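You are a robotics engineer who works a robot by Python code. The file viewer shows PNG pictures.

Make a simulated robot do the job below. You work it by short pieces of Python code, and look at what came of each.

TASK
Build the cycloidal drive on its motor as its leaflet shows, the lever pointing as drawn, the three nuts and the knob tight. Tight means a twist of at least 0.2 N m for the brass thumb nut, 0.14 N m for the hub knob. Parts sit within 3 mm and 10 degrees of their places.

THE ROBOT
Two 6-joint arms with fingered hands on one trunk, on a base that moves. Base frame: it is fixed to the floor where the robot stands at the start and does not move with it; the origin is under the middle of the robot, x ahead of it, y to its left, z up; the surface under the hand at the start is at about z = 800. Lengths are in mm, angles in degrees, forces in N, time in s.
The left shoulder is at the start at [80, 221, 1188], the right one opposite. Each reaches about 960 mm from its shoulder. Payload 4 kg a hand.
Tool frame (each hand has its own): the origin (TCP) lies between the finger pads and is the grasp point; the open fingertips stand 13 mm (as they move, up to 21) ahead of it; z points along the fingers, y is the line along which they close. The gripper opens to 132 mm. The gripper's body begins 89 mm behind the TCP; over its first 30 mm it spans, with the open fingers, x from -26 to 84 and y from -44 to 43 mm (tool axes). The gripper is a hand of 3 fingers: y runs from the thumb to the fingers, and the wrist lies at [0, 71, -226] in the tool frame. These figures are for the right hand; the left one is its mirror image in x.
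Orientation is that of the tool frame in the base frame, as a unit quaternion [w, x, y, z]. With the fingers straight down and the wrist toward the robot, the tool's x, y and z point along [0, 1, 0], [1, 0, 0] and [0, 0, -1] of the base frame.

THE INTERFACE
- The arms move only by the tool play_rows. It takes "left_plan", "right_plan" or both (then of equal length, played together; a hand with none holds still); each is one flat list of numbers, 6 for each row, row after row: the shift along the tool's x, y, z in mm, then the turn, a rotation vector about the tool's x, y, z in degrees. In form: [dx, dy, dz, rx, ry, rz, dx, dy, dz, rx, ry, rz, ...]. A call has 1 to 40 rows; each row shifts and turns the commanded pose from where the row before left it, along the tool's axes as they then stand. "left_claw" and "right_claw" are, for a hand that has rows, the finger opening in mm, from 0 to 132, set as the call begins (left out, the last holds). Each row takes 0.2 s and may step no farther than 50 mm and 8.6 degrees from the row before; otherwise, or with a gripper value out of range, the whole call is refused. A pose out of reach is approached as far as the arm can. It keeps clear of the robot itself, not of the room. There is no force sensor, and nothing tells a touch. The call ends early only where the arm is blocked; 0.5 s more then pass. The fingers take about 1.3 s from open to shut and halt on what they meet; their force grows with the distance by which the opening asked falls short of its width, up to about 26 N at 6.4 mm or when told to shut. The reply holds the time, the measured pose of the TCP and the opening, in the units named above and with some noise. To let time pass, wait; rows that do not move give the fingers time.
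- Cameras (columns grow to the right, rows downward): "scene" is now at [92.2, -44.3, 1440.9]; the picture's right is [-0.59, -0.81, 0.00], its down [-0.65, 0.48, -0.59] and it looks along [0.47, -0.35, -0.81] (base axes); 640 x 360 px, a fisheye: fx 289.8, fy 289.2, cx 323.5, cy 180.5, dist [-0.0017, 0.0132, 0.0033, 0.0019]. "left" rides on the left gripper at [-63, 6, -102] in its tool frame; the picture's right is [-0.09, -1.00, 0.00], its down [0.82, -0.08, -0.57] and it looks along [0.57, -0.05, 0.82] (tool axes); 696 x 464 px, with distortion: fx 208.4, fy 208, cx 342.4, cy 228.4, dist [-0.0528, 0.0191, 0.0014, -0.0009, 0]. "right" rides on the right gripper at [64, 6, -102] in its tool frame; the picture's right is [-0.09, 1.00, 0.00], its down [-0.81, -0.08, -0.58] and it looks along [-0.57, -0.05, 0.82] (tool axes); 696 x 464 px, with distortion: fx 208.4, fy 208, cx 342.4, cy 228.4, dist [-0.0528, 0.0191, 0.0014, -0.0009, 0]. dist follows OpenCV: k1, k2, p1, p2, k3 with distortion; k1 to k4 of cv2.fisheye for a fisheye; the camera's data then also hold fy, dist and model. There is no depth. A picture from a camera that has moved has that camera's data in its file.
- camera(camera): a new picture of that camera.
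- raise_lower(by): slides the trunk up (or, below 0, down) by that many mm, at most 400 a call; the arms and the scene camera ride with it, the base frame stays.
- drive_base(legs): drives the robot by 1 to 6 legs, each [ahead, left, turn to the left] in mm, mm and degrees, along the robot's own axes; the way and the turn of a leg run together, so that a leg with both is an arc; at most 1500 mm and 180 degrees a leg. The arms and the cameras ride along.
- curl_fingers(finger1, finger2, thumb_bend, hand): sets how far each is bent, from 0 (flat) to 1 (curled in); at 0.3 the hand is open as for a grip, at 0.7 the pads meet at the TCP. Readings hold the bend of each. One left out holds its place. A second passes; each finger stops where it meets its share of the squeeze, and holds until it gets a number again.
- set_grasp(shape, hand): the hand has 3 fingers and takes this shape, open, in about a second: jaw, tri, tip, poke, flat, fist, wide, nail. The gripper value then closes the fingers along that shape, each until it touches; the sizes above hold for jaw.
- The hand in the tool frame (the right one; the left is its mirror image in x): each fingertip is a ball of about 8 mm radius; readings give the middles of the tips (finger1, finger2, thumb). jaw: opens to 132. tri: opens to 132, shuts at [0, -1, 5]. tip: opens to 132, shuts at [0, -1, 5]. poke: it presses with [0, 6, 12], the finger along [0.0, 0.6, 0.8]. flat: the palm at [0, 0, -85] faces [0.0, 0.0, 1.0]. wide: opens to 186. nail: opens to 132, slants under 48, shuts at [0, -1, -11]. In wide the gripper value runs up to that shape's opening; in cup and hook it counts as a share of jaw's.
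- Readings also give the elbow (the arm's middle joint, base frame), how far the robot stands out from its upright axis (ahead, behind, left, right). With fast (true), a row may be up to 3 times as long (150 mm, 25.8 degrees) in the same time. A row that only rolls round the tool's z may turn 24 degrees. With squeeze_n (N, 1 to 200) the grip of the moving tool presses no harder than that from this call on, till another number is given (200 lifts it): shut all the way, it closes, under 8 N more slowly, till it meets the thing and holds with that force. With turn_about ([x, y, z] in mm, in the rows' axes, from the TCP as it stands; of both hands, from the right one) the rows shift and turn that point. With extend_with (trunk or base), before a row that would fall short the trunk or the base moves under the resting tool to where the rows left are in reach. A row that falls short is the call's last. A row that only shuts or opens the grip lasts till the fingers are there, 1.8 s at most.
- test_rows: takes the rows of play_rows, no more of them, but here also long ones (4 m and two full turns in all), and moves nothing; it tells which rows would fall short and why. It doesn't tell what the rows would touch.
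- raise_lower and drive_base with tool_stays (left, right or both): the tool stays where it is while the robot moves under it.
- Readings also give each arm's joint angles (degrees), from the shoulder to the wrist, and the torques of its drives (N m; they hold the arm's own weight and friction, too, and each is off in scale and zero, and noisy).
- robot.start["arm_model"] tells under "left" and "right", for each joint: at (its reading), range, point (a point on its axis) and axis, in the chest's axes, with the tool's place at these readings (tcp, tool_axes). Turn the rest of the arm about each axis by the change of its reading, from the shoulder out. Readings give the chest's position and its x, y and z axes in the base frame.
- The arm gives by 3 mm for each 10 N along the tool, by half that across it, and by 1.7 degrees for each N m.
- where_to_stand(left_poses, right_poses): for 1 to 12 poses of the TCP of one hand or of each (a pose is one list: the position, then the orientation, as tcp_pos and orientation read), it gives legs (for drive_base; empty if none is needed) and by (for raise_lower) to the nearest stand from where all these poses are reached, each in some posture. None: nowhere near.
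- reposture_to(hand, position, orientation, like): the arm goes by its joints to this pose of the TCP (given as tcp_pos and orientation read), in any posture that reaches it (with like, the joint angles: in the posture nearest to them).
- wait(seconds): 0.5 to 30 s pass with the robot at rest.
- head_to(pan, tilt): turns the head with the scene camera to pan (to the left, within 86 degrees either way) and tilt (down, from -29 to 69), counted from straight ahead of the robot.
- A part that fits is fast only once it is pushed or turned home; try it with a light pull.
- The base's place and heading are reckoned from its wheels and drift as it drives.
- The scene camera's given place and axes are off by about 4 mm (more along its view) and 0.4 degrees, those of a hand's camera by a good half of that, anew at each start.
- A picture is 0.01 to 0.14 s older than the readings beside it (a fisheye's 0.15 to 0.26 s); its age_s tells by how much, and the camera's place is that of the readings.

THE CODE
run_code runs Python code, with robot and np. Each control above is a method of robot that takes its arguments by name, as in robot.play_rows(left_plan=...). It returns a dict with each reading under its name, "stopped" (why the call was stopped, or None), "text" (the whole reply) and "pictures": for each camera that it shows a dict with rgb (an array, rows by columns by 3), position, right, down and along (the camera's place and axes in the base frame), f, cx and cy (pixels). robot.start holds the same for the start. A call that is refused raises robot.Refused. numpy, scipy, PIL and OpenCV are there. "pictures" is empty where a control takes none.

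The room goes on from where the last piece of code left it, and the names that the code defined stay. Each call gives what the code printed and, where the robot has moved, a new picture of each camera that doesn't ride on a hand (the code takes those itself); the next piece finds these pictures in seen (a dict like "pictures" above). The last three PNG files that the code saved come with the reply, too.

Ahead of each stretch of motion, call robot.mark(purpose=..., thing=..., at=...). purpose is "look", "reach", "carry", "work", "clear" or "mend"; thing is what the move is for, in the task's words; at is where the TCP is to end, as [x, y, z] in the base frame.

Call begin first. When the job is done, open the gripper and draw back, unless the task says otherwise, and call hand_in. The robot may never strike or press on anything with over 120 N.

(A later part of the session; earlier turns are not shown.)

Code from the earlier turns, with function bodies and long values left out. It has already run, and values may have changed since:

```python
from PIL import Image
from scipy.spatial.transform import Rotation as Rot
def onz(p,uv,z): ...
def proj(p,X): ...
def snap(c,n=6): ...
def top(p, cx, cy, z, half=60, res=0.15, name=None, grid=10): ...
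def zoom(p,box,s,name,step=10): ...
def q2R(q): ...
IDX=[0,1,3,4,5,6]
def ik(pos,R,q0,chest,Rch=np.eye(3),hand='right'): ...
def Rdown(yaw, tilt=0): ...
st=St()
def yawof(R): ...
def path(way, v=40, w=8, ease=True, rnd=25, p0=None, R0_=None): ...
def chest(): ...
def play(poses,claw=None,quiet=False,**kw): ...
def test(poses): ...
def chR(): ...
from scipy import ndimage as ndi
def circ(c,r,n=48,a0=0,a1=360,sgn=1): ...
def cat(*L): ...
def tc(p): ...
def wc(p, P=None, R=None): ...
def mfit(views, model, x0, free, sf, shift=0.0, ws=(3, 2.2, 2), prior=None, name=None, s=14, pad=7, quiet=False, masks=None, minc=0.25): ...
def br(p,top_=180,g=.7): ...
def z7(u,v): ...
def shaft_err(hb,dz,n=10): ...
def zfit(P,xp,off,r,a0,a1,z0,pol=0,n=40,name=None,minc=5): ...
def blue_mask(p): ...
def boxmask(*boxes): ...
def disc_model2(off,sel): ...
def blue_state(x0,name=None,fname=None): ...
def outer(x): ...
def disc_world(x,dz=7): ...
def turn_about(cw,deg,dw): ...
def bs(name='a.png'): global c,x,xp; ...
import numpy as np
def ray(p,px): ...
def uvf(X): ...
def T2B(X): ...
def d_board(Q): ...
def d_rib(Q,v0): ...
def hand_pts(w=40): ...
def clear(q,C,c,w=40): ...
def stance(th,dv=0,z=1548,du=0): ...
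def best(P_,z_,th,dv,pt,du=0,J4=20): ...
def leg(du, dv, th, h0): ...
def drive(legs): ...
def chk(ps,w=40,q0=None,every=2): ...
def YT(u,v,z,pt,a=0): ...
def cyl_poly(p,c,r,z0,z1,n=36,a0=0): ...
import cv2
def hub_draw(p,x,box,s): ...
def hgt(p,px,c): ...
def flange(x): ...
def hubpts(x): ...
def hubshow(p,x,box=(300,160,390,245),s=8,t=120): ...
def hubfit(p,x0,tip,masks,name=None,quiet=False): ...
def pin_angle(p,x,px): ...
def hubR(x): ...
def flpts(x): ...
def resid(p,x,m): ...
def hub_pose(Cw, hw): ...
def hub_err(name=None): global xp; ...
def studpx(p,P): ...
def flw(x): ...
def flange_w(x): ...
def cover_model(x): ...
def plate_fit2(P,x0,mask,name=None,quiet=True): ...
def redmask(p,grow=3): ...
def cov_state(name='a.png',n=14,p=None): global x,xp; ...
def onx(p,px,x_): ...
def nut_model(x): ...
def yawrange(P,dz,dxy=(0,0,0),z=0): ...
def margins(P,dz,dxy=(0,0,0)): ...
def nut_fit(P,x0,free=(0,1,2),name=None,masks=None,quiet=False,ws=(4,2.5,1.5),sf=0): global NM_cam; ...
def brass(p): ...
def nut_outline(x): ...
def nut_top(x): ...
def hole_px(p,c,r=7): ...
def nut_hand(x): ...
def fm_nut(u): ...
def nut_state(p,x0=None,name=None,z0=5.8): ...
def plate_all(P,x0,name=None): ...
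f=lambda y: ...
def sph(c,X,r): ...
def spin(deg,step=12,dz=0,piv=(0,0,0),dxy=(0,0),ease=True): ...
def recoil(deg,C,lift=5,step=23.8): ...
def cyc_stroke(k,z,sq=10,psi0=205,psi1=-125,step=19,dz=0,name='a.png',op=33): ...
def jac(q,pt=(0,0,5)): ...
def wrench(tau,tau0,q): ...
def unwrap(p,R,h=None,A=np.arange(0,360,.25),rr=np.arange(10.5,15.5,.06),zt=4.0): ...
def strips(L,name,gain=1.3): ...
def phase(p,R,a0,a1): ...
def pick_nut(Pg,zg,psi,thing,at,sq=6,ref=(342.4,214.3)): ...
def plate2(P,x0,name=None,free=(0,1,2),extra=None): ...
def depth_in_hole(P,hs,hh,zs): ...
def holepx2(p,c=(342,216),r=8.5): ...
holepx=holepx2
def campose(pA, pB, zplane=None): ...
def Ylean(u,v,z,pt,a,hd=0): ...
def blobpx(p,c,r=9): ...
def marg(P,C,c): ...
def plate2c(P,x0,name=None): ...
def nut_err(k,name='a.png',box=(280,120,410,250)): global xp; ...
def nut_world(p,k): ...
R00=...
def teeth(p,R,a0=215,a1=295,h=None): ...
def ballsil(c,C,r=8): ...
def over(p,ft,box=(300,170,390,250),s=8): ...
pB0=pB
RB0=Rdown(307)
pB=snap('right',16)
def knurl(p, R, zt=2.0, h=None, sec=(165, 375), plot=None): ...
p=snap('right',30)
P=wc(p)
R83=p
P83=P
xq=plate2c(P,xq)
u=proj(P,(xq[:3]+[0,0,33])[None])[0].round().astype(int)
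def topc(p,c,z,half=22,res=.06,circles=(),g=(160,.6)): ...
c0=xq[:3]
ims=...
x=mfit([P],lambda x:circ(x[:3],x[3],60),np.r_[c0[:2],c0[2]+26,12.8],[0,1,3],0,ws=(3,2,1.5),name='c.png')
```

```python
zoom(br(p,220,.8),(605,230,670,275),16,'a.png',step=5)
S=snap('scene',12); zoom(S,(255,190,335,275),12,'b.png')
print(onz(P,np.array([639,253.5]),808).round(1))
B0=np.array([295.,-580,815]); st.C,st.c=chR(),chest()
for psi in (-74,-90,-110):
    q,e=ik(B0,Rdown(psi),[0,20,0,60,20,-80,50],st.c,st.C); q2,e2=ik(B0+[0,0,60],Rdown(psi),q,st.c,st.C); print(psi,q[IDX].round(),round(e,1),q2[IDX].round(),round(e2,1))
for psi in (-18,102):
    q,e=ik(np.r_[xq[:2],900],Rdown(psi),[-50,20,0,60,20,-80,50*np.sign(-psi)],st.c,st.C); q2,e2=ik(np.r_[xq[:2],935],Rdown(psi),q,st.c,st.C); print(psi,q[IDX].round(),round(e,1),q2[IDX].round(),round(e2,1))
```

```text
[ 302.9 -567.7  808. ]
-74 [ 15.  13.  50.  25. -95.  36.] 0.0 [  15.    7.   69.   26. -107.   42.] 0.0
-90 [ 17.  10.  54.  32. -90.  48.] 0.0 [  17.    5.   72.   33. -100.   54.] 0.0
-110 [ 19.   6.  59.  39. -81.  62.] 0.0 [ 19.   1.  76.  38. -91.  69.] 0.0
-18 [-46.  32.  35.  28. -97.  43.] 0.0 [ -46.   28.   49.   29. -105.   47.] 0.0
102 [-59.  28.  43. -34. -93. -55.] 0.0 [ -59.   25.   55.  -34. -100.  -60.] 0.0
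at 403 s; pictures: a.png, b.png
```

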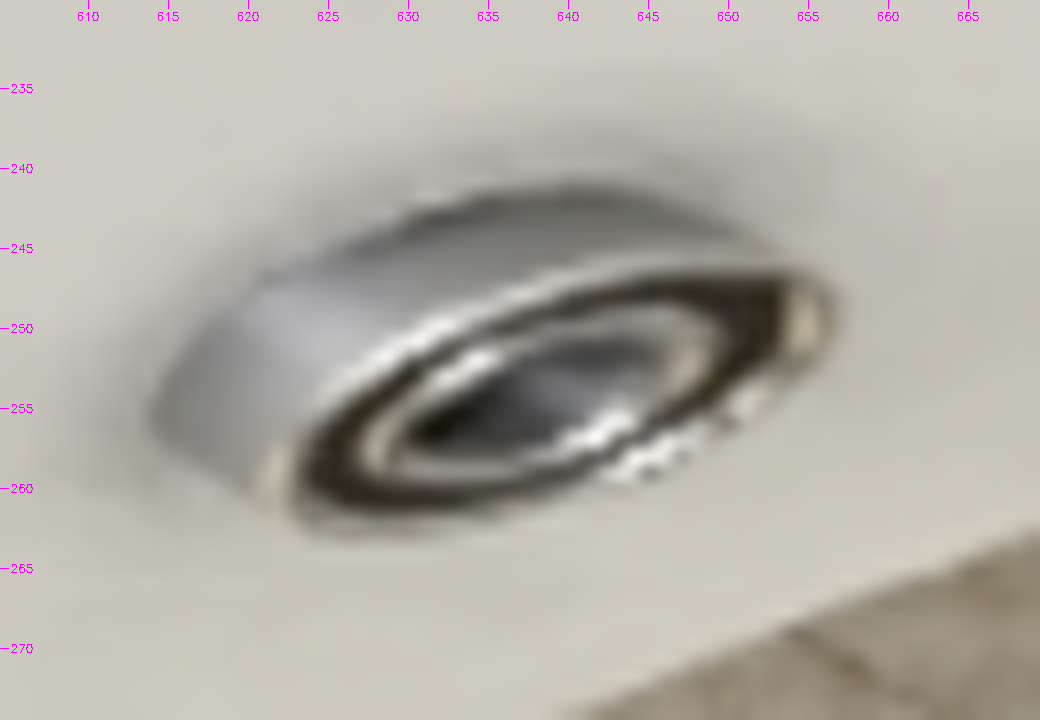

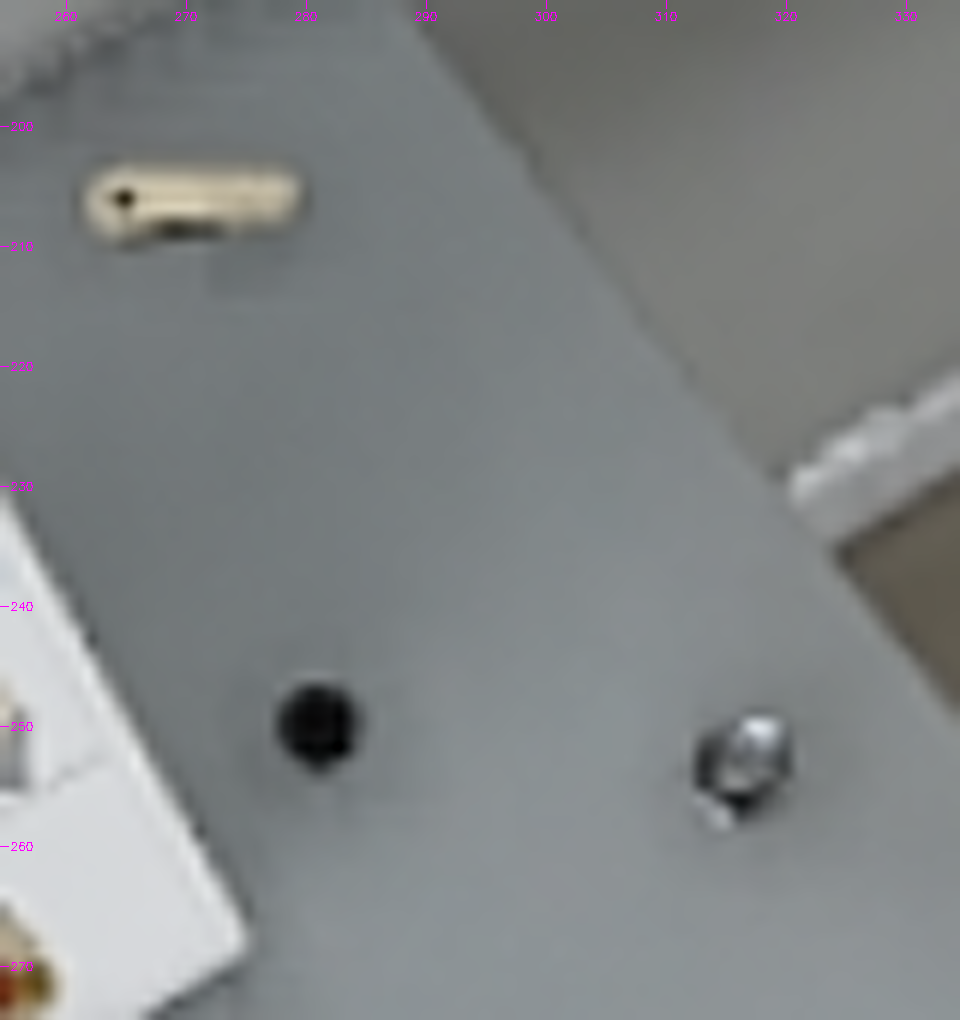

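```python
way=[(st.p+[0,0,24],st.R),(np.array([325,-270,925.]),Rdown(-80)),(np.array([298,-560,865.]),Rdown(-88)),(np.array([297,-577,840.]),Rdown(-88))]
ps=path(way,v=45); w_,mn=chk(ps,46,None,3); t=test(ps); print(t[:100])
if 'every row' in t and mn['hand']>25:
    robot.mark(purpose='reach',thing='bearing',at=[297.0,-577.0,815.0])
    play(ps[:3],quiet=True) if False else None
    play(ps,claw=46)
    p=snap('right',16); P=wc(p); zoom(br(p,220,.8),(290,150,400,250),10,'a.png')
```

```text
0 [378. -67. 917.] 304 [-42.   8.  75.  40. -79.  92.] e 0.0 j 5 [119, 192, 363]
3 [ 401. -194.  917.] 297 [-25.  -2.  87.  40. -87.  86.] e 0.0 j 6 [101, 178, 340]
6 [ 430. -321.  890.] 293 [ -4.  -2.  83.  38. -94.  69.] e 0.0 j 7 [71, 158, 311]
9 [ 458. -445.  858.] 290 [ 15.   5.  68.  32. -98.  53.] e 0.0 j 7 [98, 204, 283]
10 [ 461. -457.  840.] 290 [ 17.   8.  62.  32. -95.  50.] e 0.0 j 6 [105, 207, 280]
min {'hand': np.float64(71.0), 'arm': np.float64(158.0), 'wall': np.float64(280.0)} worst 0.0
every row is in reach
right fingertips at the last pose, as now bent (base frame): [[307.0, -607.0, 
t 406.5 stop None tcp [ 293.9 -583.5  840.2] d [-3.1 -6.5  0.2] drot [-0.23 -0.   -0.51] yaw 271.5 w 45.8 q [17.0, 7.3, 0.0, 62.9, 31.3, -95.3, 49.9] tau [0.15, 9.71, 0.54, 4.76, 0.42, -0.34, 0.01] chest [-38.7, -193.4, 1586.2]
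at 407 s; pictures: scene, a.png
```

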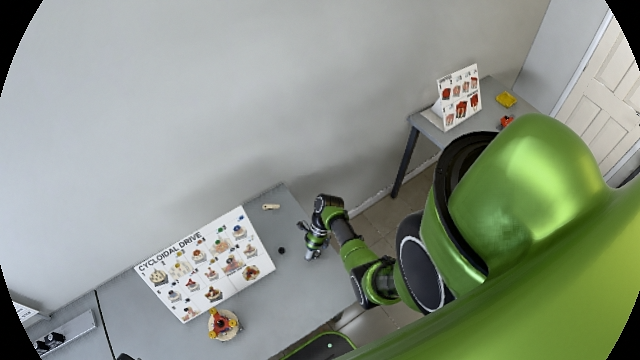

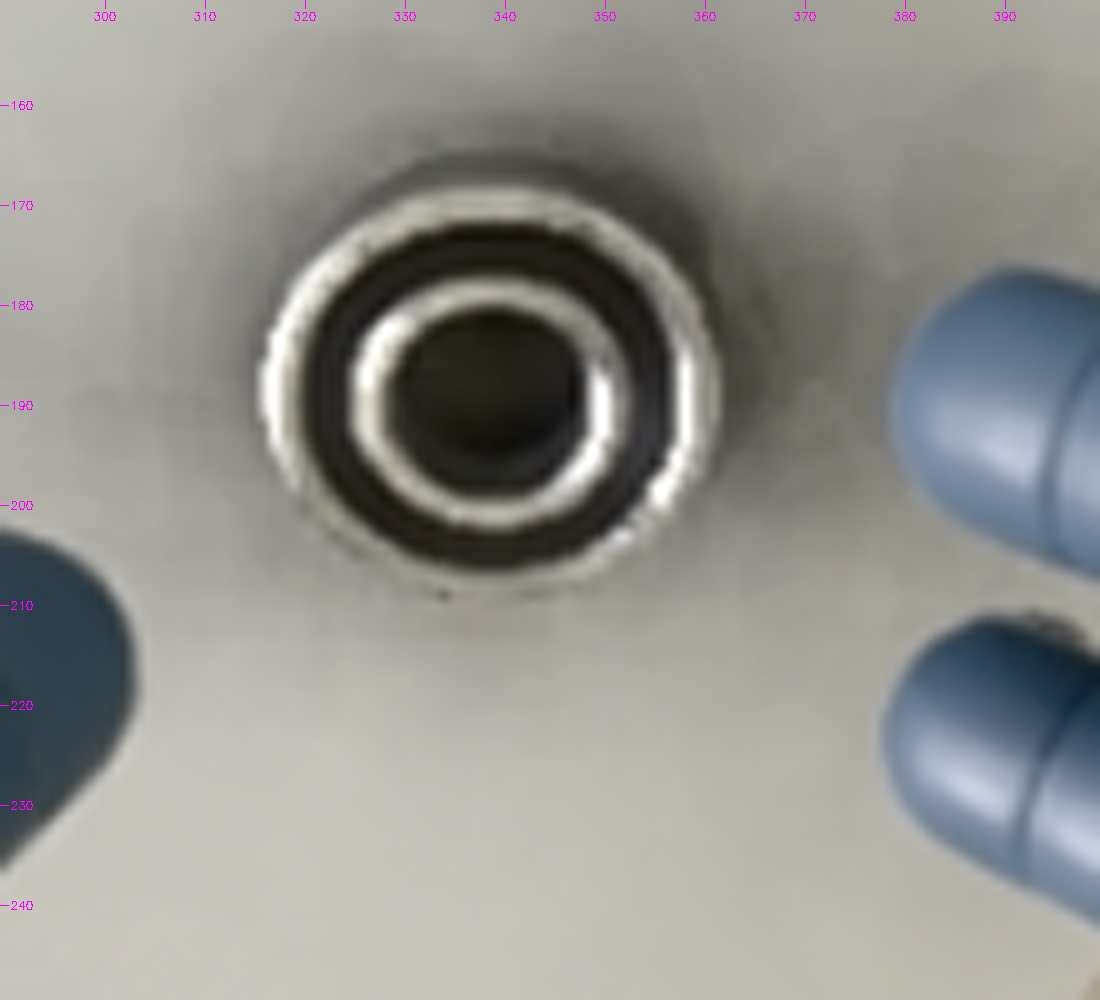

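```python
def brg_model(x):
    # centre of top, seal outer r, seal inner r, bore r, outer r, height
    d=BM_cam-x[:3]; a=np.degrees(np.arctan2(d[1],d[0]))
    return cat(circ(x[:3],x[3],48,sgn=-1),circ(x[:3],x[4],36),circ(x[:3],x[5],30,sgn=-1),circ(x[:3],x[6],30,a-90,a+90))
BM_cam=np.array(P['position']); X=onz(P,np.array([338.6,189.5]),808)
xb=mfit([P],brg_model,np.r_[X,13.2,9.7,7.5,16.0],[0,1,3,4,5,6],0,ws=(2,1.5),name='a.png',s=20); print(xb)
d=BM_cam-xb[:3]; d[2]=0; d/=np.linalg.norm(d)
for h in (7,8,9,10): print(h,proj(P,(xb[:3]+d*xb[6]-[0,0,h])[None]))
print(p['rgb'][160:172,337:341].mean((1,2)).round())
print(R83 is not None, onz(P83,np.array([639,253.5]),808))
```

```text
fit [ 300.63 -574.83  808.     13.44    9.49    7.46   15.83] sd [0.03 0.03 0.03 0.04 0.04 0.05] n [142] med 0.2
[ 300.63 -574.83  808.     13.44    9.49    7.46   15.83]
7 [[339.34 164.62]]
8 [[339.36 164.16]]
9 [[339.38 163.7 ]]
10 [[339.39 163.25]]
[ 97.  89.  83.  81.  76.  58.  52.  56.  79. 126. 129. 119.]
True [ 302.89 -567.69  808.  ]
at 407 s; pictures: a.png
```

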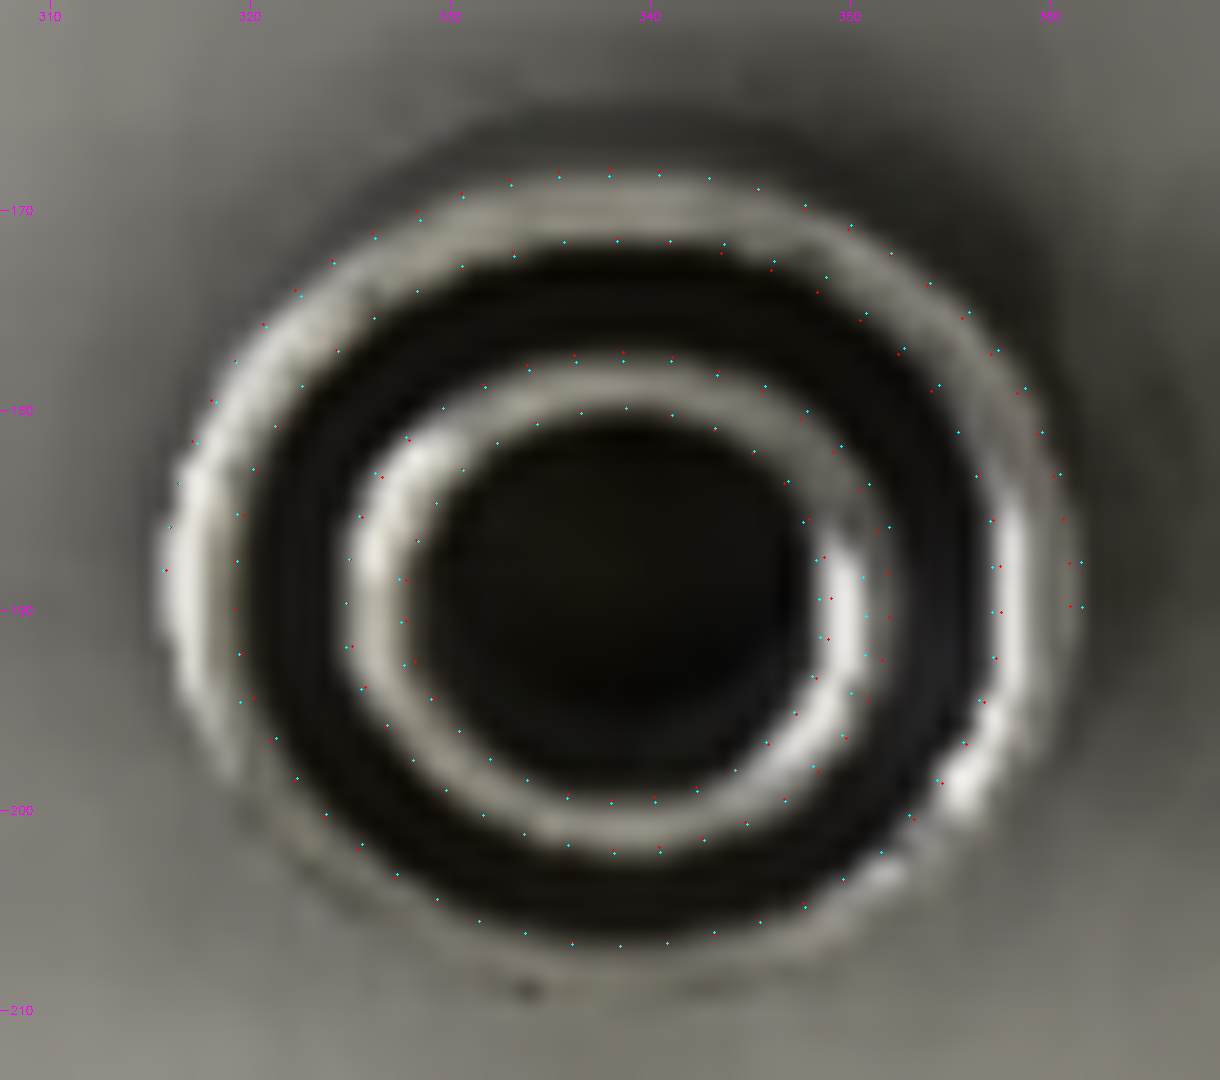

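```python
Bg=np.array([300.0,-574.8])-st.R[:2,1]*0.6
robot.mark(purpose='reach',thing='bearing',at=[float(Bg[0]),float(Bg[1]),813.3])
play(path([(np.r_[Bg,823],st.R),(np.r_[Bg,813.3],st.R)],v=8))
BR=xb[3:]*16/15.83
def brg_tool(p,x0=(0,0.5,6.0),name='a.png',free=(0,1,2)):
    c=tc(p); cam=np.array(c['position'])
    def m(x):
        R=Rot.from_rotvec(np.radians([x[3],x[4],0])).as_matrix(); X,N=cat(circ([0,0,0],BR[0],60,sgn=-1),circ([0,0,0],BR[1],36),circ([0,0,0],BR[2],30,sgn=-1)); return X@R.T+x[:3],N@R.T
    x=mfit([c],m,np.r_[x0[:3],0,0],list(free),0,ws=(3,2,1.5),name=name,s=16,quiet=True)
    x=mfit([c],m,x,list(free),0,ws=(2,1.5),name=name,s=16); return x
p=snap('right',16); xt=brg_tool(p)
```

```text
t 407.8 stop None tcp [ 297.  -578.   812.9] d [-3.  -3.8 -0.4] drot [-0.12  0.11 -0.51] yaw 271.5 w 45.7 q [16.3, 10.3, 0.0, 53.9, 31.5, -90.0, 47.3] tau [1.29, 10.61, 0.52, 3.8, 0.33, 0.13, -0.13] chest [-39.1, -193.0, 1586.3]
fit [-0.6   1.87  7.79  0.    0.  ] sd [0.13 0.03 0.21] n [118] med 0.19
at 408 s; pictures: scene, a.png
```

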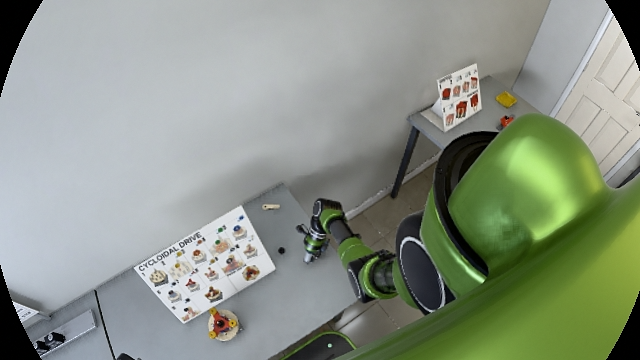

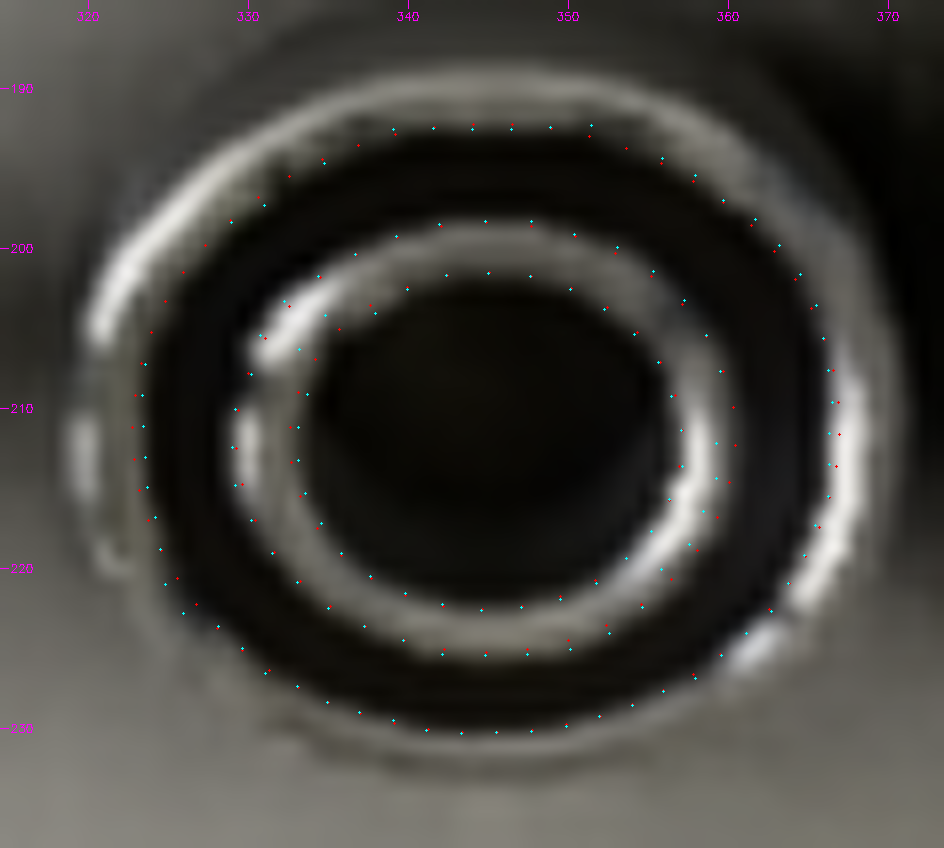

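```python
pA=p; play([(st.p+st.R@[0,1.0,1.6],st.R)]); p=snap('right',16); xt2=brg_tool(p,xt,None); print((xt2-xt).round(2),st.r['right_fingertips'])
Image.fromarray(np.hstack([zoom(br(q,160,.8),(280,165,410,260),5,None) for q in (pA,p)])).save('a.png')
```

```text
t 408.3 stop None tcp [ 297.1 -578.5  812.7] d [-2.9 -3.3  1. ] drot [-0.11 -0.   -0.51] yaw 271.5 w 46.7 q [16.4, 10.5, 0.0, 53.5, 31.5, -89.9, 47.1] tau [1.41, 10.39, 0.49, 3.48, 0.04, 0.54, -0.19] chest [-39.2, -192.8, 1585.6]
fit [-0.88  1.33  7.84  0.    0.  ] sd [0.13 0.03 0.21] n [119] med 0.21
[-0.28 -0.55  0.06  0.    0.  ] [[11.9, 30.5, 4.6], [-12.5, 30.2, 4.9], [-0.1, -31.8, 4.4]]
at 408 s; pictures: scene, a.png
```

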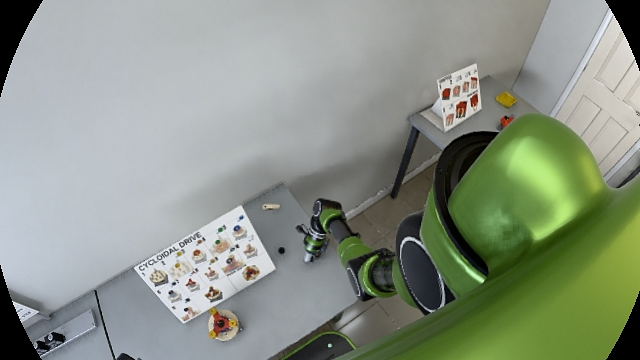

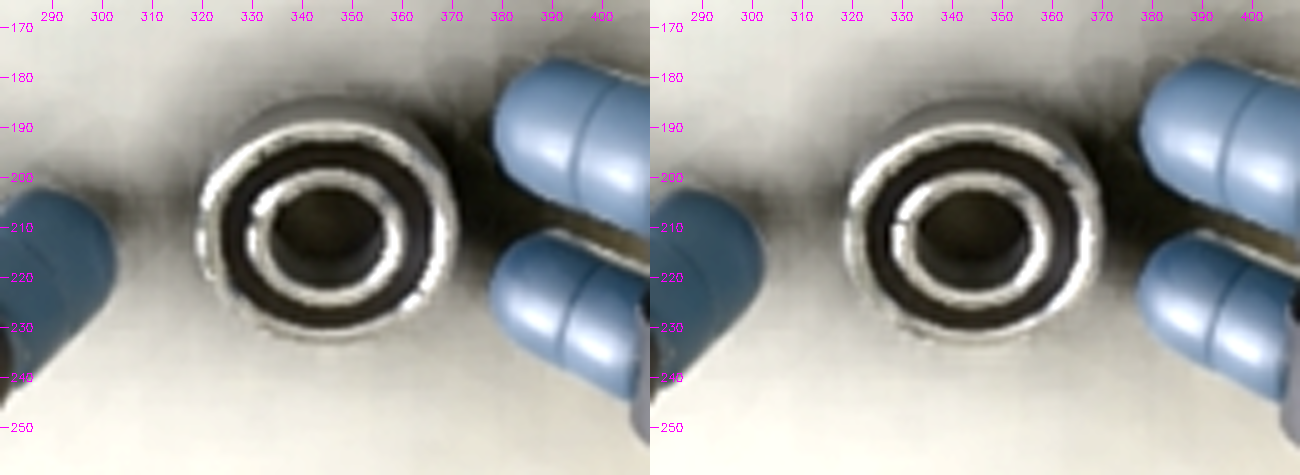

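```python
for l in st.log[:75]:
    print(l['t'], l['right_tcp_pos'], round(yawof(q2R(l['right_orientation']))), l['right_width'], l.get('right_fingertips'),l['right_shape'])
```

```text
11.2 [287.9, -594.8, 1040.2] 69 132.0 [[12.5, 73.8, 4.8], [-12.0, 73.4, 4.8], [0.7, -74.8, 3.9]] jaw
16.9 [527.1, -627.4, 938.8] 208 49.9 [[11.3, 32.8, 5.6], [-12.7, 32.4, 4.7], [-0.4, -34.4, 3.0]] jaw
18.9 [611.4, -507.3, 889.6] 224 26.7 [[11.8, 21.9, 5.9], [-12.5, 22.3, 4.8], [-0.3, -23.3, 3.5]] jaw
20.1 [610.5, -507.0, 847.3] 224 26.7 [[11.8, 21.9, 5.9], [-12.5, 22.3, 4.8], [-0.3, -23.3, 3.5]] jaw
21.2 [611.7, -506.3, 817.6] 224 26.7 [[11.8, 21.9, 5.9], [-12.5, 22.3, 4.8], [-0.3, -23.3, 3.5]] jaw
21.9 [612.6, -506.4, 814.0] 224 26.5 [[11.8, 21.9, 5.9], [-12.5, 22.3, 4.8], [0.0, -21.7, 4.2]] jaw
22.7 [612.8, -506.0, 814.2] 224 11.1 [[12.7, 14.2, 6.1], [-12.1, 14.8, 5.8], [0.0, -15.2, 3.8]] jaw
24.3 [611.7, -506.7, 838.2] 224 6.0 [[11.9, 6.8, 4.6], [-12.5, 9.4, 5.1], [-0.1, -8.6, 2.6]] jaw
25.7 [612.2, -507.8, 897.4] 224 6.6 [[11.9, 6.8, 4.6], [-12.5, 9.4, 5.1], [-0.5, -8.2, 1.6]] jaw
29.0 [290.5, -444.5, 830.4] 255 6.7 [[11.7, 6.9, 2.6], [-12.5, 9.4, 5.1], [-0.5, -8.2, 1.6]] jaw
29.9 [290.2, -445.8, 818.4] 255 6.7 [[11.7, 6.9, 2.6], [-12.5, 9.4, 5.1], [-0.5, -8.2, 1.6]] jaw
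30.3 [291.3, -445.1, 818.2] 255 6.8 [[11.7, 6.9, 2.6], [-12.7, 9.9, 4.6], [-0.5, -8.2, 1.6]] jaw
30.8 [291.2, -445.0, 818.1] 255 7.1 [[11.7, 6.9, 2.6], [-12.7, 9.9, 4.6], [-0.5, -8.2, 1.6]] jaw
31.1 [291.3, -445.1, 817.9] 255 7.2 [[11.7, 6.9, 2.6], [-12.7, 9.9, 4.6], [-0.5, -8.2, 1.6]] jaw
31.6 [291.0, -445.1, 818.0] 255 7.1 [[11.7, 6.9, 2.6], [-12.7, 9.9, 4.6], [-0.5, -8.2, 1.6]] jaw
32.6 [290.4, -445.6, 817.6] 255 32.5 [[11.8, 24.4, 5.6], [-12.0, 24.4, 4.8], [0.6, -26.2, 3.5]] jaw
33.4 [291.9, -445.3, 834.8] 255 32.1 [[11.8, 24.4, 5.6], [-12.0, 24.4, 4.8], [0.3, -25.8, 4.3]] jaw
34.3 [292.0, -445.3, 834.7] 255 130.1 [[11.5, 73.0, 6.1], [-12.4, 73.1, 6.1], [0.0, -74.6, 4.7]] nail
36.8 [292.0, -445.3, 834.7] 255 28.5 [[11.6, 23.3, -10.7], [-12.1, 21.6, -10.9], [-0.5, -22.0, -12.7]] nail
37.7 [292.0, -445.3, 834.6] 255 129.8 [[12.0, 72.6, 6.7], [-11.9, 72.1, 6.1], [0.2, -70.4, 5.3]] jaw
40.3 [292.0, -445.3, 834.6] 255 23.2 [[11.8, 18.7, 5.2], [-11.8, 19.6, 4.6], [-0.6, -18.4, 3.9]] jaw
41.7 [289.7, -443.8, 814.2] 255 23.6 [[12.4, 20.1, 4.8], [-11.4, 19.9, 4.7], [0.5, -21.2, 4.4]] jaw
42.5 [291.1, -444.4, 814.7] 255 7.9 [[12.4, 11.9, 6.2], [-12.2, 13.1, 5.5], [0.1, -13.5, 4.8]] jaw
43.9 [289.9, -442.6, 840.8] 255 7.6 [[11.9, 7.7, 3.6], [-11.9, 10.2, 3.5], [-0.3, -8.9, 2.9]] jaw
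45.1 [289.4, -444.1, 881.0] 255 6.9 [[11.9, 7.7, 3.6], [-11.9, 10.2, 3.5], [-0.3, -8.9, 2.9]] jaw
50.7 [377.1, -153.5, 901.5] 71 6.9 [[11.9, 7.7, 3.6], [-11.9, 10.2, 3.5], [0.6, -8.3, 2.1]] jaw
52.4 [370.9, -158.7, 891.5] 71 6.9 [[11.9, 7.7, 3.6], [-11.9, 10.2, 3.5], [0.6, -8.3, 2.1]] jaw
53.7 [373.3, -159.9, 885.9] 70 7.1 [[11.9, 7.7, 3.6], [-11.9, 10.2, 3.5], [0.2, -8.4, 1.8]] jaw
54.6 [372.0, -158.9, 882.6] 70 7.0 [[11.9, 7.7, 3.6], [-11.9, 10.2, 3.5], [0.2, -8.4, 1.8]] jaw
55.8 [372.5, -159.1, 882.2] 70 21.8 [[11.7, 18.6, 5.3], [-12.4, 19.8, 4.9], [0.4, -18.5, 4.0]] jaw
56.8 [365.8, -172.4, 909.1] 76 21.1 [[11.7, 18.6, 5.3], [-12.4, 19.8, 4.9], [0.2, -20.3, 4.8]] jaw
60.6 [179.6, -521.4, 838.9] 136 63.2 [[12.3, 40.2, 5.4], [-10.9, 39.1, 5.2], [-0.1, -41.3, 5.8]] jaw
61.9 [184.4, -523.1, 813.9] 137 63.2 [[12.3, 40.2, 5.4], [-10.9, 39.1, 5.2], [-0.1, -41.3, 5.8]] jaw
62.6 [185.3, -521.9, 813.9] 137 62.8 [[12.2, 39.1, 5.2], [-10.9, 39.1, 5.2], [-0.5, -41.1, 4.1]] jaw
63.4 [185.7, -521.3, 815.1] 137 49.7 [[12.2, 33.5, 5.2], [-12.3, 34.8, 4.0], [0.1, -34.1, 3.6]] jaw
64.8 [184.4, -521.5, 838.5] 137 42.4 [[12.2, 28.6, 5.1], [-12.2, 28.6, 4.5], [-0.4, -28.2, 2.7]] jaw
68.6 [367.8, -155.8, 900.3] 132 42.2 [[12.2, 28.6, 5.1], [-12.2, 28.6, 4.5], [-0.4, -28.2, 2.7]] jaw
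70.3 [367.4, -157.1, 892.5] 132 42.2 [[12.2, 28.6, 5.1], [-12.2, 28.6, 4.5], [-0.4, -28.2, 2.7]] jaw
71.3 [368.4, -153.0, 890.4] 132 42.5 [[12.1, 27.6, 4.3], [-12.2, 28.6, 4.5], [-0.4, -28.2, 2.7]] jaw
72.1 [368.1, -155.7, 889.9] 132 42.3 [[12.4, 28.8, 5.6], [-12.2, 28.6, 4.5], [-0.4, -28.2, 2.7]] jaw
73.0 [368.9, -155.4, 889.2] 132 42.3 [[11.4, 29.1, 4.8], [-12.2, 28.6, 4.5], [-0.4, -28.2, 2.7]] jaw
74.3 [368.9, -155.6, 889.0] 132 56.6 [[12.8, 38.0, 4.7], [-12.3, 35.0, 4.8], [-0.1, -37.3, 4.0]] jaw
75.6 [356.4, -220.4, 923.2] 133 56.3 [[12.3, 36.2, 5.2], [-12.3, 35.0, 4.8], [-0.1, -37.3, 4.0]] jaw
79.1 [453.2, -627.4, 837.1] 140 26.1 [[12.2, 21.0, 5.1], [-12.2, 20.4, 5.4], [0.0, -21.9, 4.0]] jaw
81.0 [454.3, -627.0, 820.4] 140 26.1 [[12.2, 21.0, 5.1], [-12.2, 20.4, 5.4], [0.0, -21.9, 4.0]] jaw
82.1 [454.5, -625.3, 814.5] 140 26.4 [[12.2, 21.0, 5.1], [-12.2, 20.4, 5.4], [0.0, -21.9, 4.0]] jaw
82.9 [455.5, -627.7, 814.5] 140 26.4 [[12.2, 21.0, 5.1], [-12.2, 20.4, 5.4], [0.0, -21.9, 4.0]] jaw
83.7 [455.9, -628.1, 814.7] 140 11.4 [[12.3, 14.8, 5.4], [-12.1, 14.1, 5.2], [0.1, -14.5, 4.6]] jaw
85.1 [453.4, -627.1, 841.6] 140 8.6 [[11.6, 10.9, 4.3], [-11.8, 9.2, 4.0], [-0.8, -8.1, 2.5]] jaw
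89.0 [374.7, -153.7, 893.6] 132 8.6 [[11.6, 10.9, 4.3], [-11.8, 9.2, 4.0], [-0.8, -8.1, 2.5]] jaw
90.1 [376.1, -155.4, 890.2] 132 8.6 [[11.6, 10.9, 4.3], [-11.8, 9.2, 4.0], [-0.8, -8.1, 2.5]] jaw
90.6 [375.6, -155.9, 890.5] 132 8.6 [[11.6, 10.9, 4.3], [-11.8, 9.2, 4.0], [-0.8, -8.1, 2.5]] jaw
91.0 [374.8, -154.9, 889.8] 132 8.6 [[11.6, 10.9, 4.3], [-11.8, 9.2, 4.0], [-0.8, -8.1, 2.5]] jaw
92.0 [374.5, -154.6, 887.7] 132 8.5 [[11.6, 10.9, 4.3], [-11.8, 9.2, 4.0], [-0.8, -8.1, 2.5]] jaw
92.7 [375.5, -154.9, 884.5] 132 8.5 [[11.6, 10.9, 4.3], [-11.8, 9.2, 4.0], [-0.8, -8.1, 2.5]] jaw
93.5 [375.9, -156.2, 884.6] 132 20.0 [[12.2, 16.3, 4.8], [-12.1, 16.9, 5.0], [0.2, -18.7, 4.0]] jaw
94.7 [358.0, -217.9, 921.4] 133 21.5 [[11.7, 18.6, 4.2], [-11.5, 18.1, 5.5], [-0.2, -18.7, 3.9]] jaw
97.9 [488.5, -554.2, 840.4] 141 65.6 [[11.9, 40.7, 5.6], [-11.8, 41.0, 4.7], [0.5, -42.2, 3.5]] jaw
99.1 [491.9, -553.9, 814.4] 141 65.6 [[11.9, 40.7, 5.6], [-11.8, 41.0, 4.7], [0.5, -42.2, 3.5]] jaw
99.9 [491.8, -553.9, 814.6] 141 53.0 [[11.8, 33.7, 4.7], [-13.1, 33.6, 5.4], [0.2, -36.2, 3.9]] jaw
101.8 [491.4, -554.9, 838.2] 141 45.5 [[12.1, 31.5, 5.2], [-12.3, 31.4, 4.5], [0.3, -30.6, 4.5]] jaw
106.3 [376.8, -153.7, 895.9] 191 0.1 [[12.9, 3.2, 4.2], [-12.1, 4.2, 4.2], [-0.4, -2.4, 2.3]] jaw
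107.4 [367.0, -192.7, 924.9] 174 0.1 [[12.9, 3.2, 4.2], [-12.1, 4.2, 4.2], [-0.4, -2.4, 2.3]] jaw
112.2 [413.1, -560.3, 837.8] 5 64.1 [[11.8, 39.4, 5.2], [-11.4, 40.2, 5.2], [-1.1, -41.2, 4.6]] jaw
113.7 [417.5, -556.1, 813.5] 5 63.5 [[11.8, 39.4, 5.2], [-11.4, 40.2, 5.2], [-1.1, -41.2, 4.6]] jaw
114.3 [416.7, -557.6, 813.9] 5 64.2 [[12.4, 40.8, 5.1], [-12.4, 40.9, 4.6], [-1.1, -41.2, 4.6]] jaw
116.0 [414.7, -557.7, 813.9] 5 48.2 [[11.9, 33.3, 5.2], [-12.5, 32.5, 5.0], [0.5, -31.4, 4.2]] jaw
117.3 [413.3, -556.3, 836.8] 5 41.3 [[11.7, 29.6, 5.2], [-12.1, 30.0, 4.7], [0.3, -26.6, 4.0]] jaw
121.9 [375.8, -151.0, 903.9] 101 40.5 [[11.8, 28.8, 5.3], [-11.8, 29.1, 5.2], [0.3, -26.6, 4.0]] jaw
122.9 [373.4, -152.0, 893.8] 102 40.5 [[11.8, 28.8, 5.3], [-11.8, 29.1, 5.2], [0.3, -26.6, 4.0]] jaw
123.9 [372.2, -151.5, 890.8] 102 40.5 [[11.8, 28.8, 5.3], [-11.8, 29.1, 5.2], [0.3, -26.6, 4.0]] jaw
124.6 [373.9, -150.8, 888.5] 103 40.7 [[11.8, 28.8, 5.3], [-11.8, 29.1, 5.2], [0.3, -26.6, 4.0]] jaw
125.6 [373.4, -151.8, 887.5] 103 55.5 [[12.6, 34.9, 5.2], [-12.5, 34.5, 4.7], [0.3, -36.9, 2.9]] jaw
127.2 [364.6, -149.4, 944.3] 103 55.5 [[12.6, 34.9, 5.2], [-12.5, 34.5, 4.7], [0.3, -36.9, 2.9]] jaw
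129.6 [277.8, 356.9, 942.8] 149 55.5 [[12.6, 34.9, 5.2], [-12.5, 34.5, 4.7], [0.3, -36.9, 2.9]] jaw
at 408 s; pictures: none, as the robot has not moved
```

```python
robot.mark(purpose='reach',thing='bearing',at=[float(v) for v in st.p])
play([(st.p+[0,0,0.6],st.R)]*3,claw=0,squeeze_n=10); p1=snap('right',12); print(st.r['right_fingertips']); x1=brg_tool(p1,xt2,None)
robot.mark(purpose='carry',thing='bearing',at=[375.3,-148.5,900.0])
play(path([(st.p+[0,0,14],st.R)],v=6),claw=0,squeeze_n=7); p2=snap('right',16); print(st.r['right_fingertips']); x2=brg_tool(p2,x1,'b.png',free=(0,1,2,3,4))
Image.fromarray(np.hstack([zoom(br(q,160,.8),(295,170,395,250),7,None) for q in (p1,p2)])).save('a.png')
```

```text
t 409.5 stop None tcp [ 298.5 -579.1  814.2] d [-1.5 -3.9  1.9] drot [ 0.    0.   -0.51] yaw 271.5 w 26.4 q [16.5, 10.7, 0.0, 53.4, 31.6, -90.0, 47.0] tau [0.95, 9.66, 0.47, 4.18, -0.2, 0.11, -0.01] chest [-38.8, -192.9, 1585.5]
[[12.1, 18.6, 5.8], [-12.7, 21.3, 5.3], [0.2, -22.6, 3.8]]
fit [-1.38 -0.63  7.78  0.    0.  ] sd [0.13 0.03 0.21] n [118] med 0.19
t 410.9 stop None tcp [ 296.6 -579.1  826.8] d [-3.4 -3.9  0.5] drot [-0.34 -0.01 -0.51] yaw 271.5 w 21.4 q [16.4, 8.9, 0.0, 58.3, 31.4, -92.4, 48.7] tau [0.76, 10.39, 0.55, 4.66, 0.39, -0.42, -0.02] chest [-38.0, -193.9, 1585.5]
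[[12.8, 13.6, 4.1], [-12.6, 16.7, 4.0], [0.5, -16.7, 3.1]]
fit [-4.44 -1.27 14.57 15.3  -5.76] sd [0.44 0.08 0.76 1.05 1.1 ] n [79] med 0.41
at 411 s; pictures: scene, b.png, a.png
```

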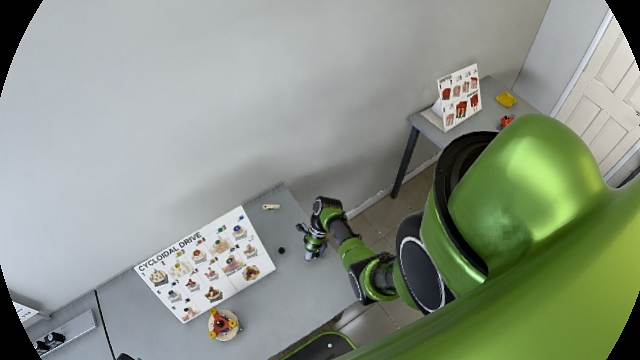

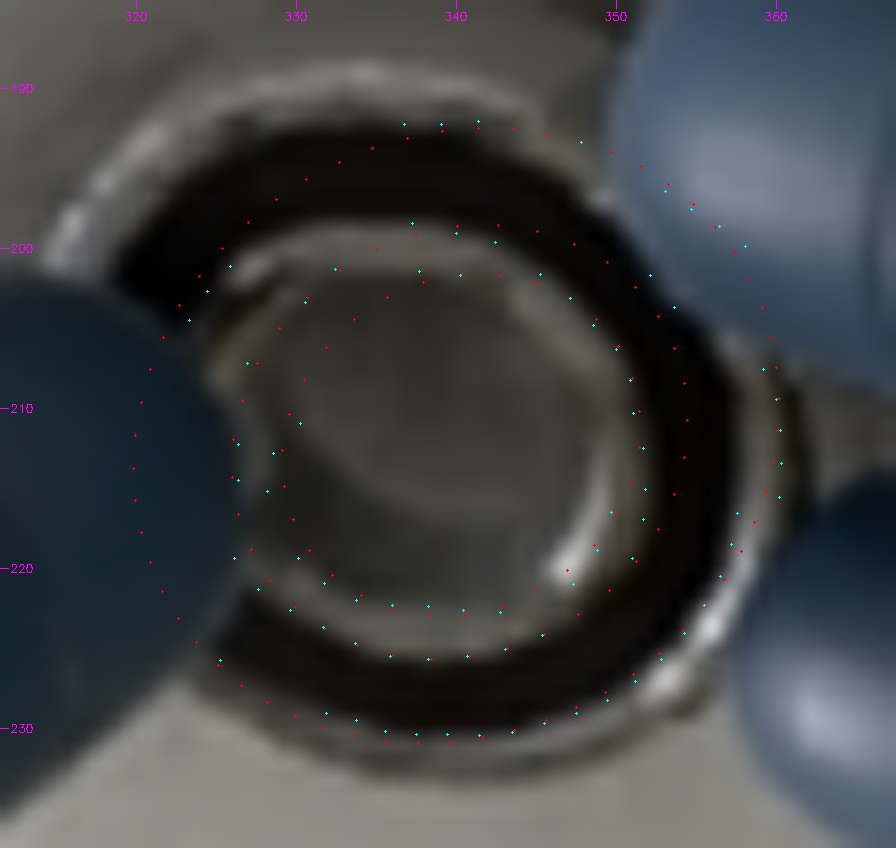

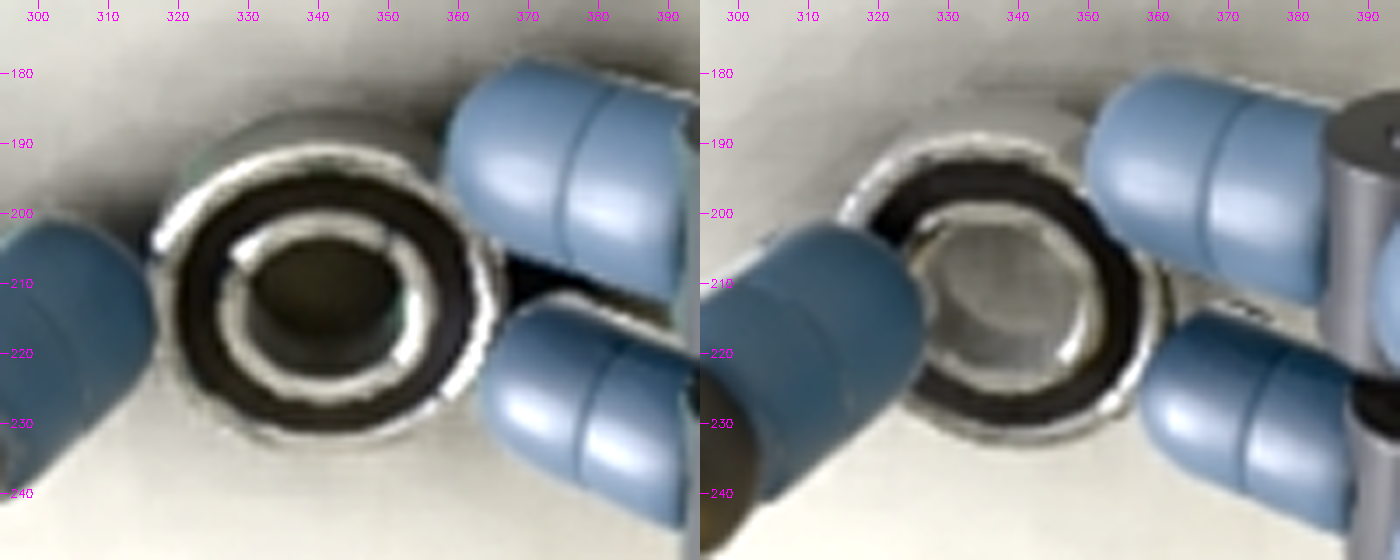

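```python
def fingermask(p,grow=2):
    g=p['rgb'].astype(float); m=(g[...,2]-g[...,0]>7)&(g[...,2]>g[...,0]*1.15); m=ndi.binary_opening(m,iterations=2); m=ndi.binary_dilation(m,iterations=grow)
    return lambda u:~m[np.clip(u[:,1].round().astype(int),0,463),np.clip(u[:,0].round().astype(int),0,695)]
def brg_tool(p,x0,name='a.png',free=(0,1,2,3,4),H=7.0,prior=None,bottom=True):
    c=tc(p); cam=np.array(c['position']); x0=np.r_[x0,0,0][:5]
    def m(x):
        R=Rot.from_rotvec(np.radians([x[3],x[4],0])).as_matrix(); L=[circ([0,0,0],BR[0],60,sgn=-1),circ([0,0,0],BR[1],36),circ([0,0,0],BR[2],30,sgn=-1)]
        if bottom: L+=[circ([0,0,H],BR[2],10,130,230,sgn=-1)]
        X,N=cat(*L); return X@R.T+x[:3],N@R.T
    x=mfit([c],m,x0,list(free),0,ws=(3,2,1.5),quiet=True,masks=[fingermask(p)],prior=prior)
    x=mfit([c],m,x,list(free),0,ws=(2,1.5),name=name,s=16,masks=[fingermask(p)],prior=prior); return x
p2=snap('right',24); x2=brg_tool(p2,[-2,-3,10,-12,0],'a.png'); x3=brg_tool(p2,x2,None,bottom=False)
```

```text
fit [ -1.14  -3.32   9.76 -12.59  -3.52] sd [0.25 0.04 0.44 0.63 0.52] n [95] med 0.19
fit [ -1.55  -3.38  10.46 -11.85  -4.6 ] sd [0.29 0.04 0.51 0.73 0.71] n [87] med 0.19
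at 411 s; pictures: a.png
```

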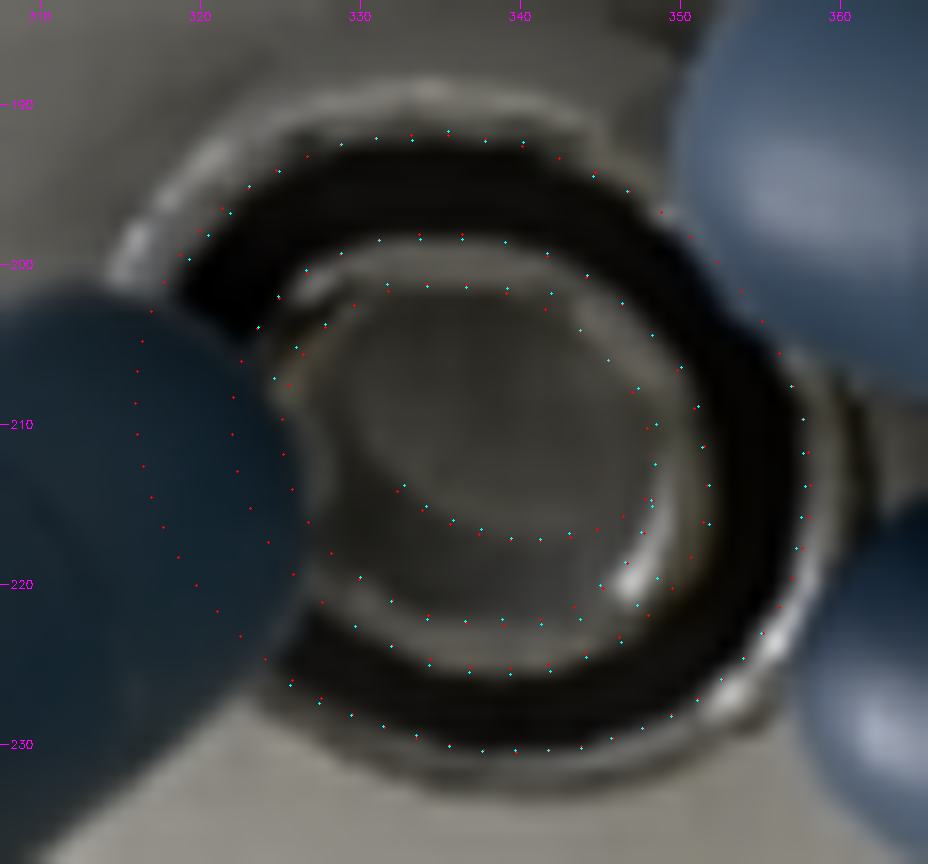

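```python
robot.mark(purpose='carry',thing='bearing',at=[375.3,-148.5,903.0])
way=[(np.array([312,-470,830.]),Rdown(-85)),(np.array([338,-300,838.]),Rdown(-80))]
ps=path(way,v=32); w_,mn=chk(ps,25,None,0); t=test(ps); print(t[:60])
if 'every row' in t and mn['hand']>25:
    play(ps); p=snap('right',20); print(st.r['right_fingertips']); x3=brg_tool(p,x2,'a.png')
    Image.fromarray(cv2.resize(br(p,220,.8)['rgb'],None,fx=2,fy=2,interpolation=cv2.INTER_CUBIC)).save('b.png')
```

```text
min {'hand': np.float64(35.0), 'arm': np.float64(115.0), 'wall': np.float64(281.0)} worst 0.0
every row is in reach
right fingertips at the last pose, as 
t 413.7 stop None tcp [ 337.8 -306.   837.9] d [-0.2 -6.  -0.1] drot [-0.24  0.09 -0.36] yaw 279.6 w 21.4 q [-25.6, 5.4, 0.0, 64.7, 41.3, -75.8, 75.9] tau [1.19, 9.46, 0.4, 5.25, 0.6, -0.21, -0.07] chest [-38.9, -192.0, 1586.4]
[[12.8, 13.6, 4.1], [-12.6, 16.7, 4.0], [0.5, -16.7, 3.1]]
fit [ -1.11  -3.45  10.14 -14.08  -3.25] sd [0.25 0.05 0.43 0.61 0.47] n [88] med 0.21
at 414 s; pictures: scene, a.png, b.png
```

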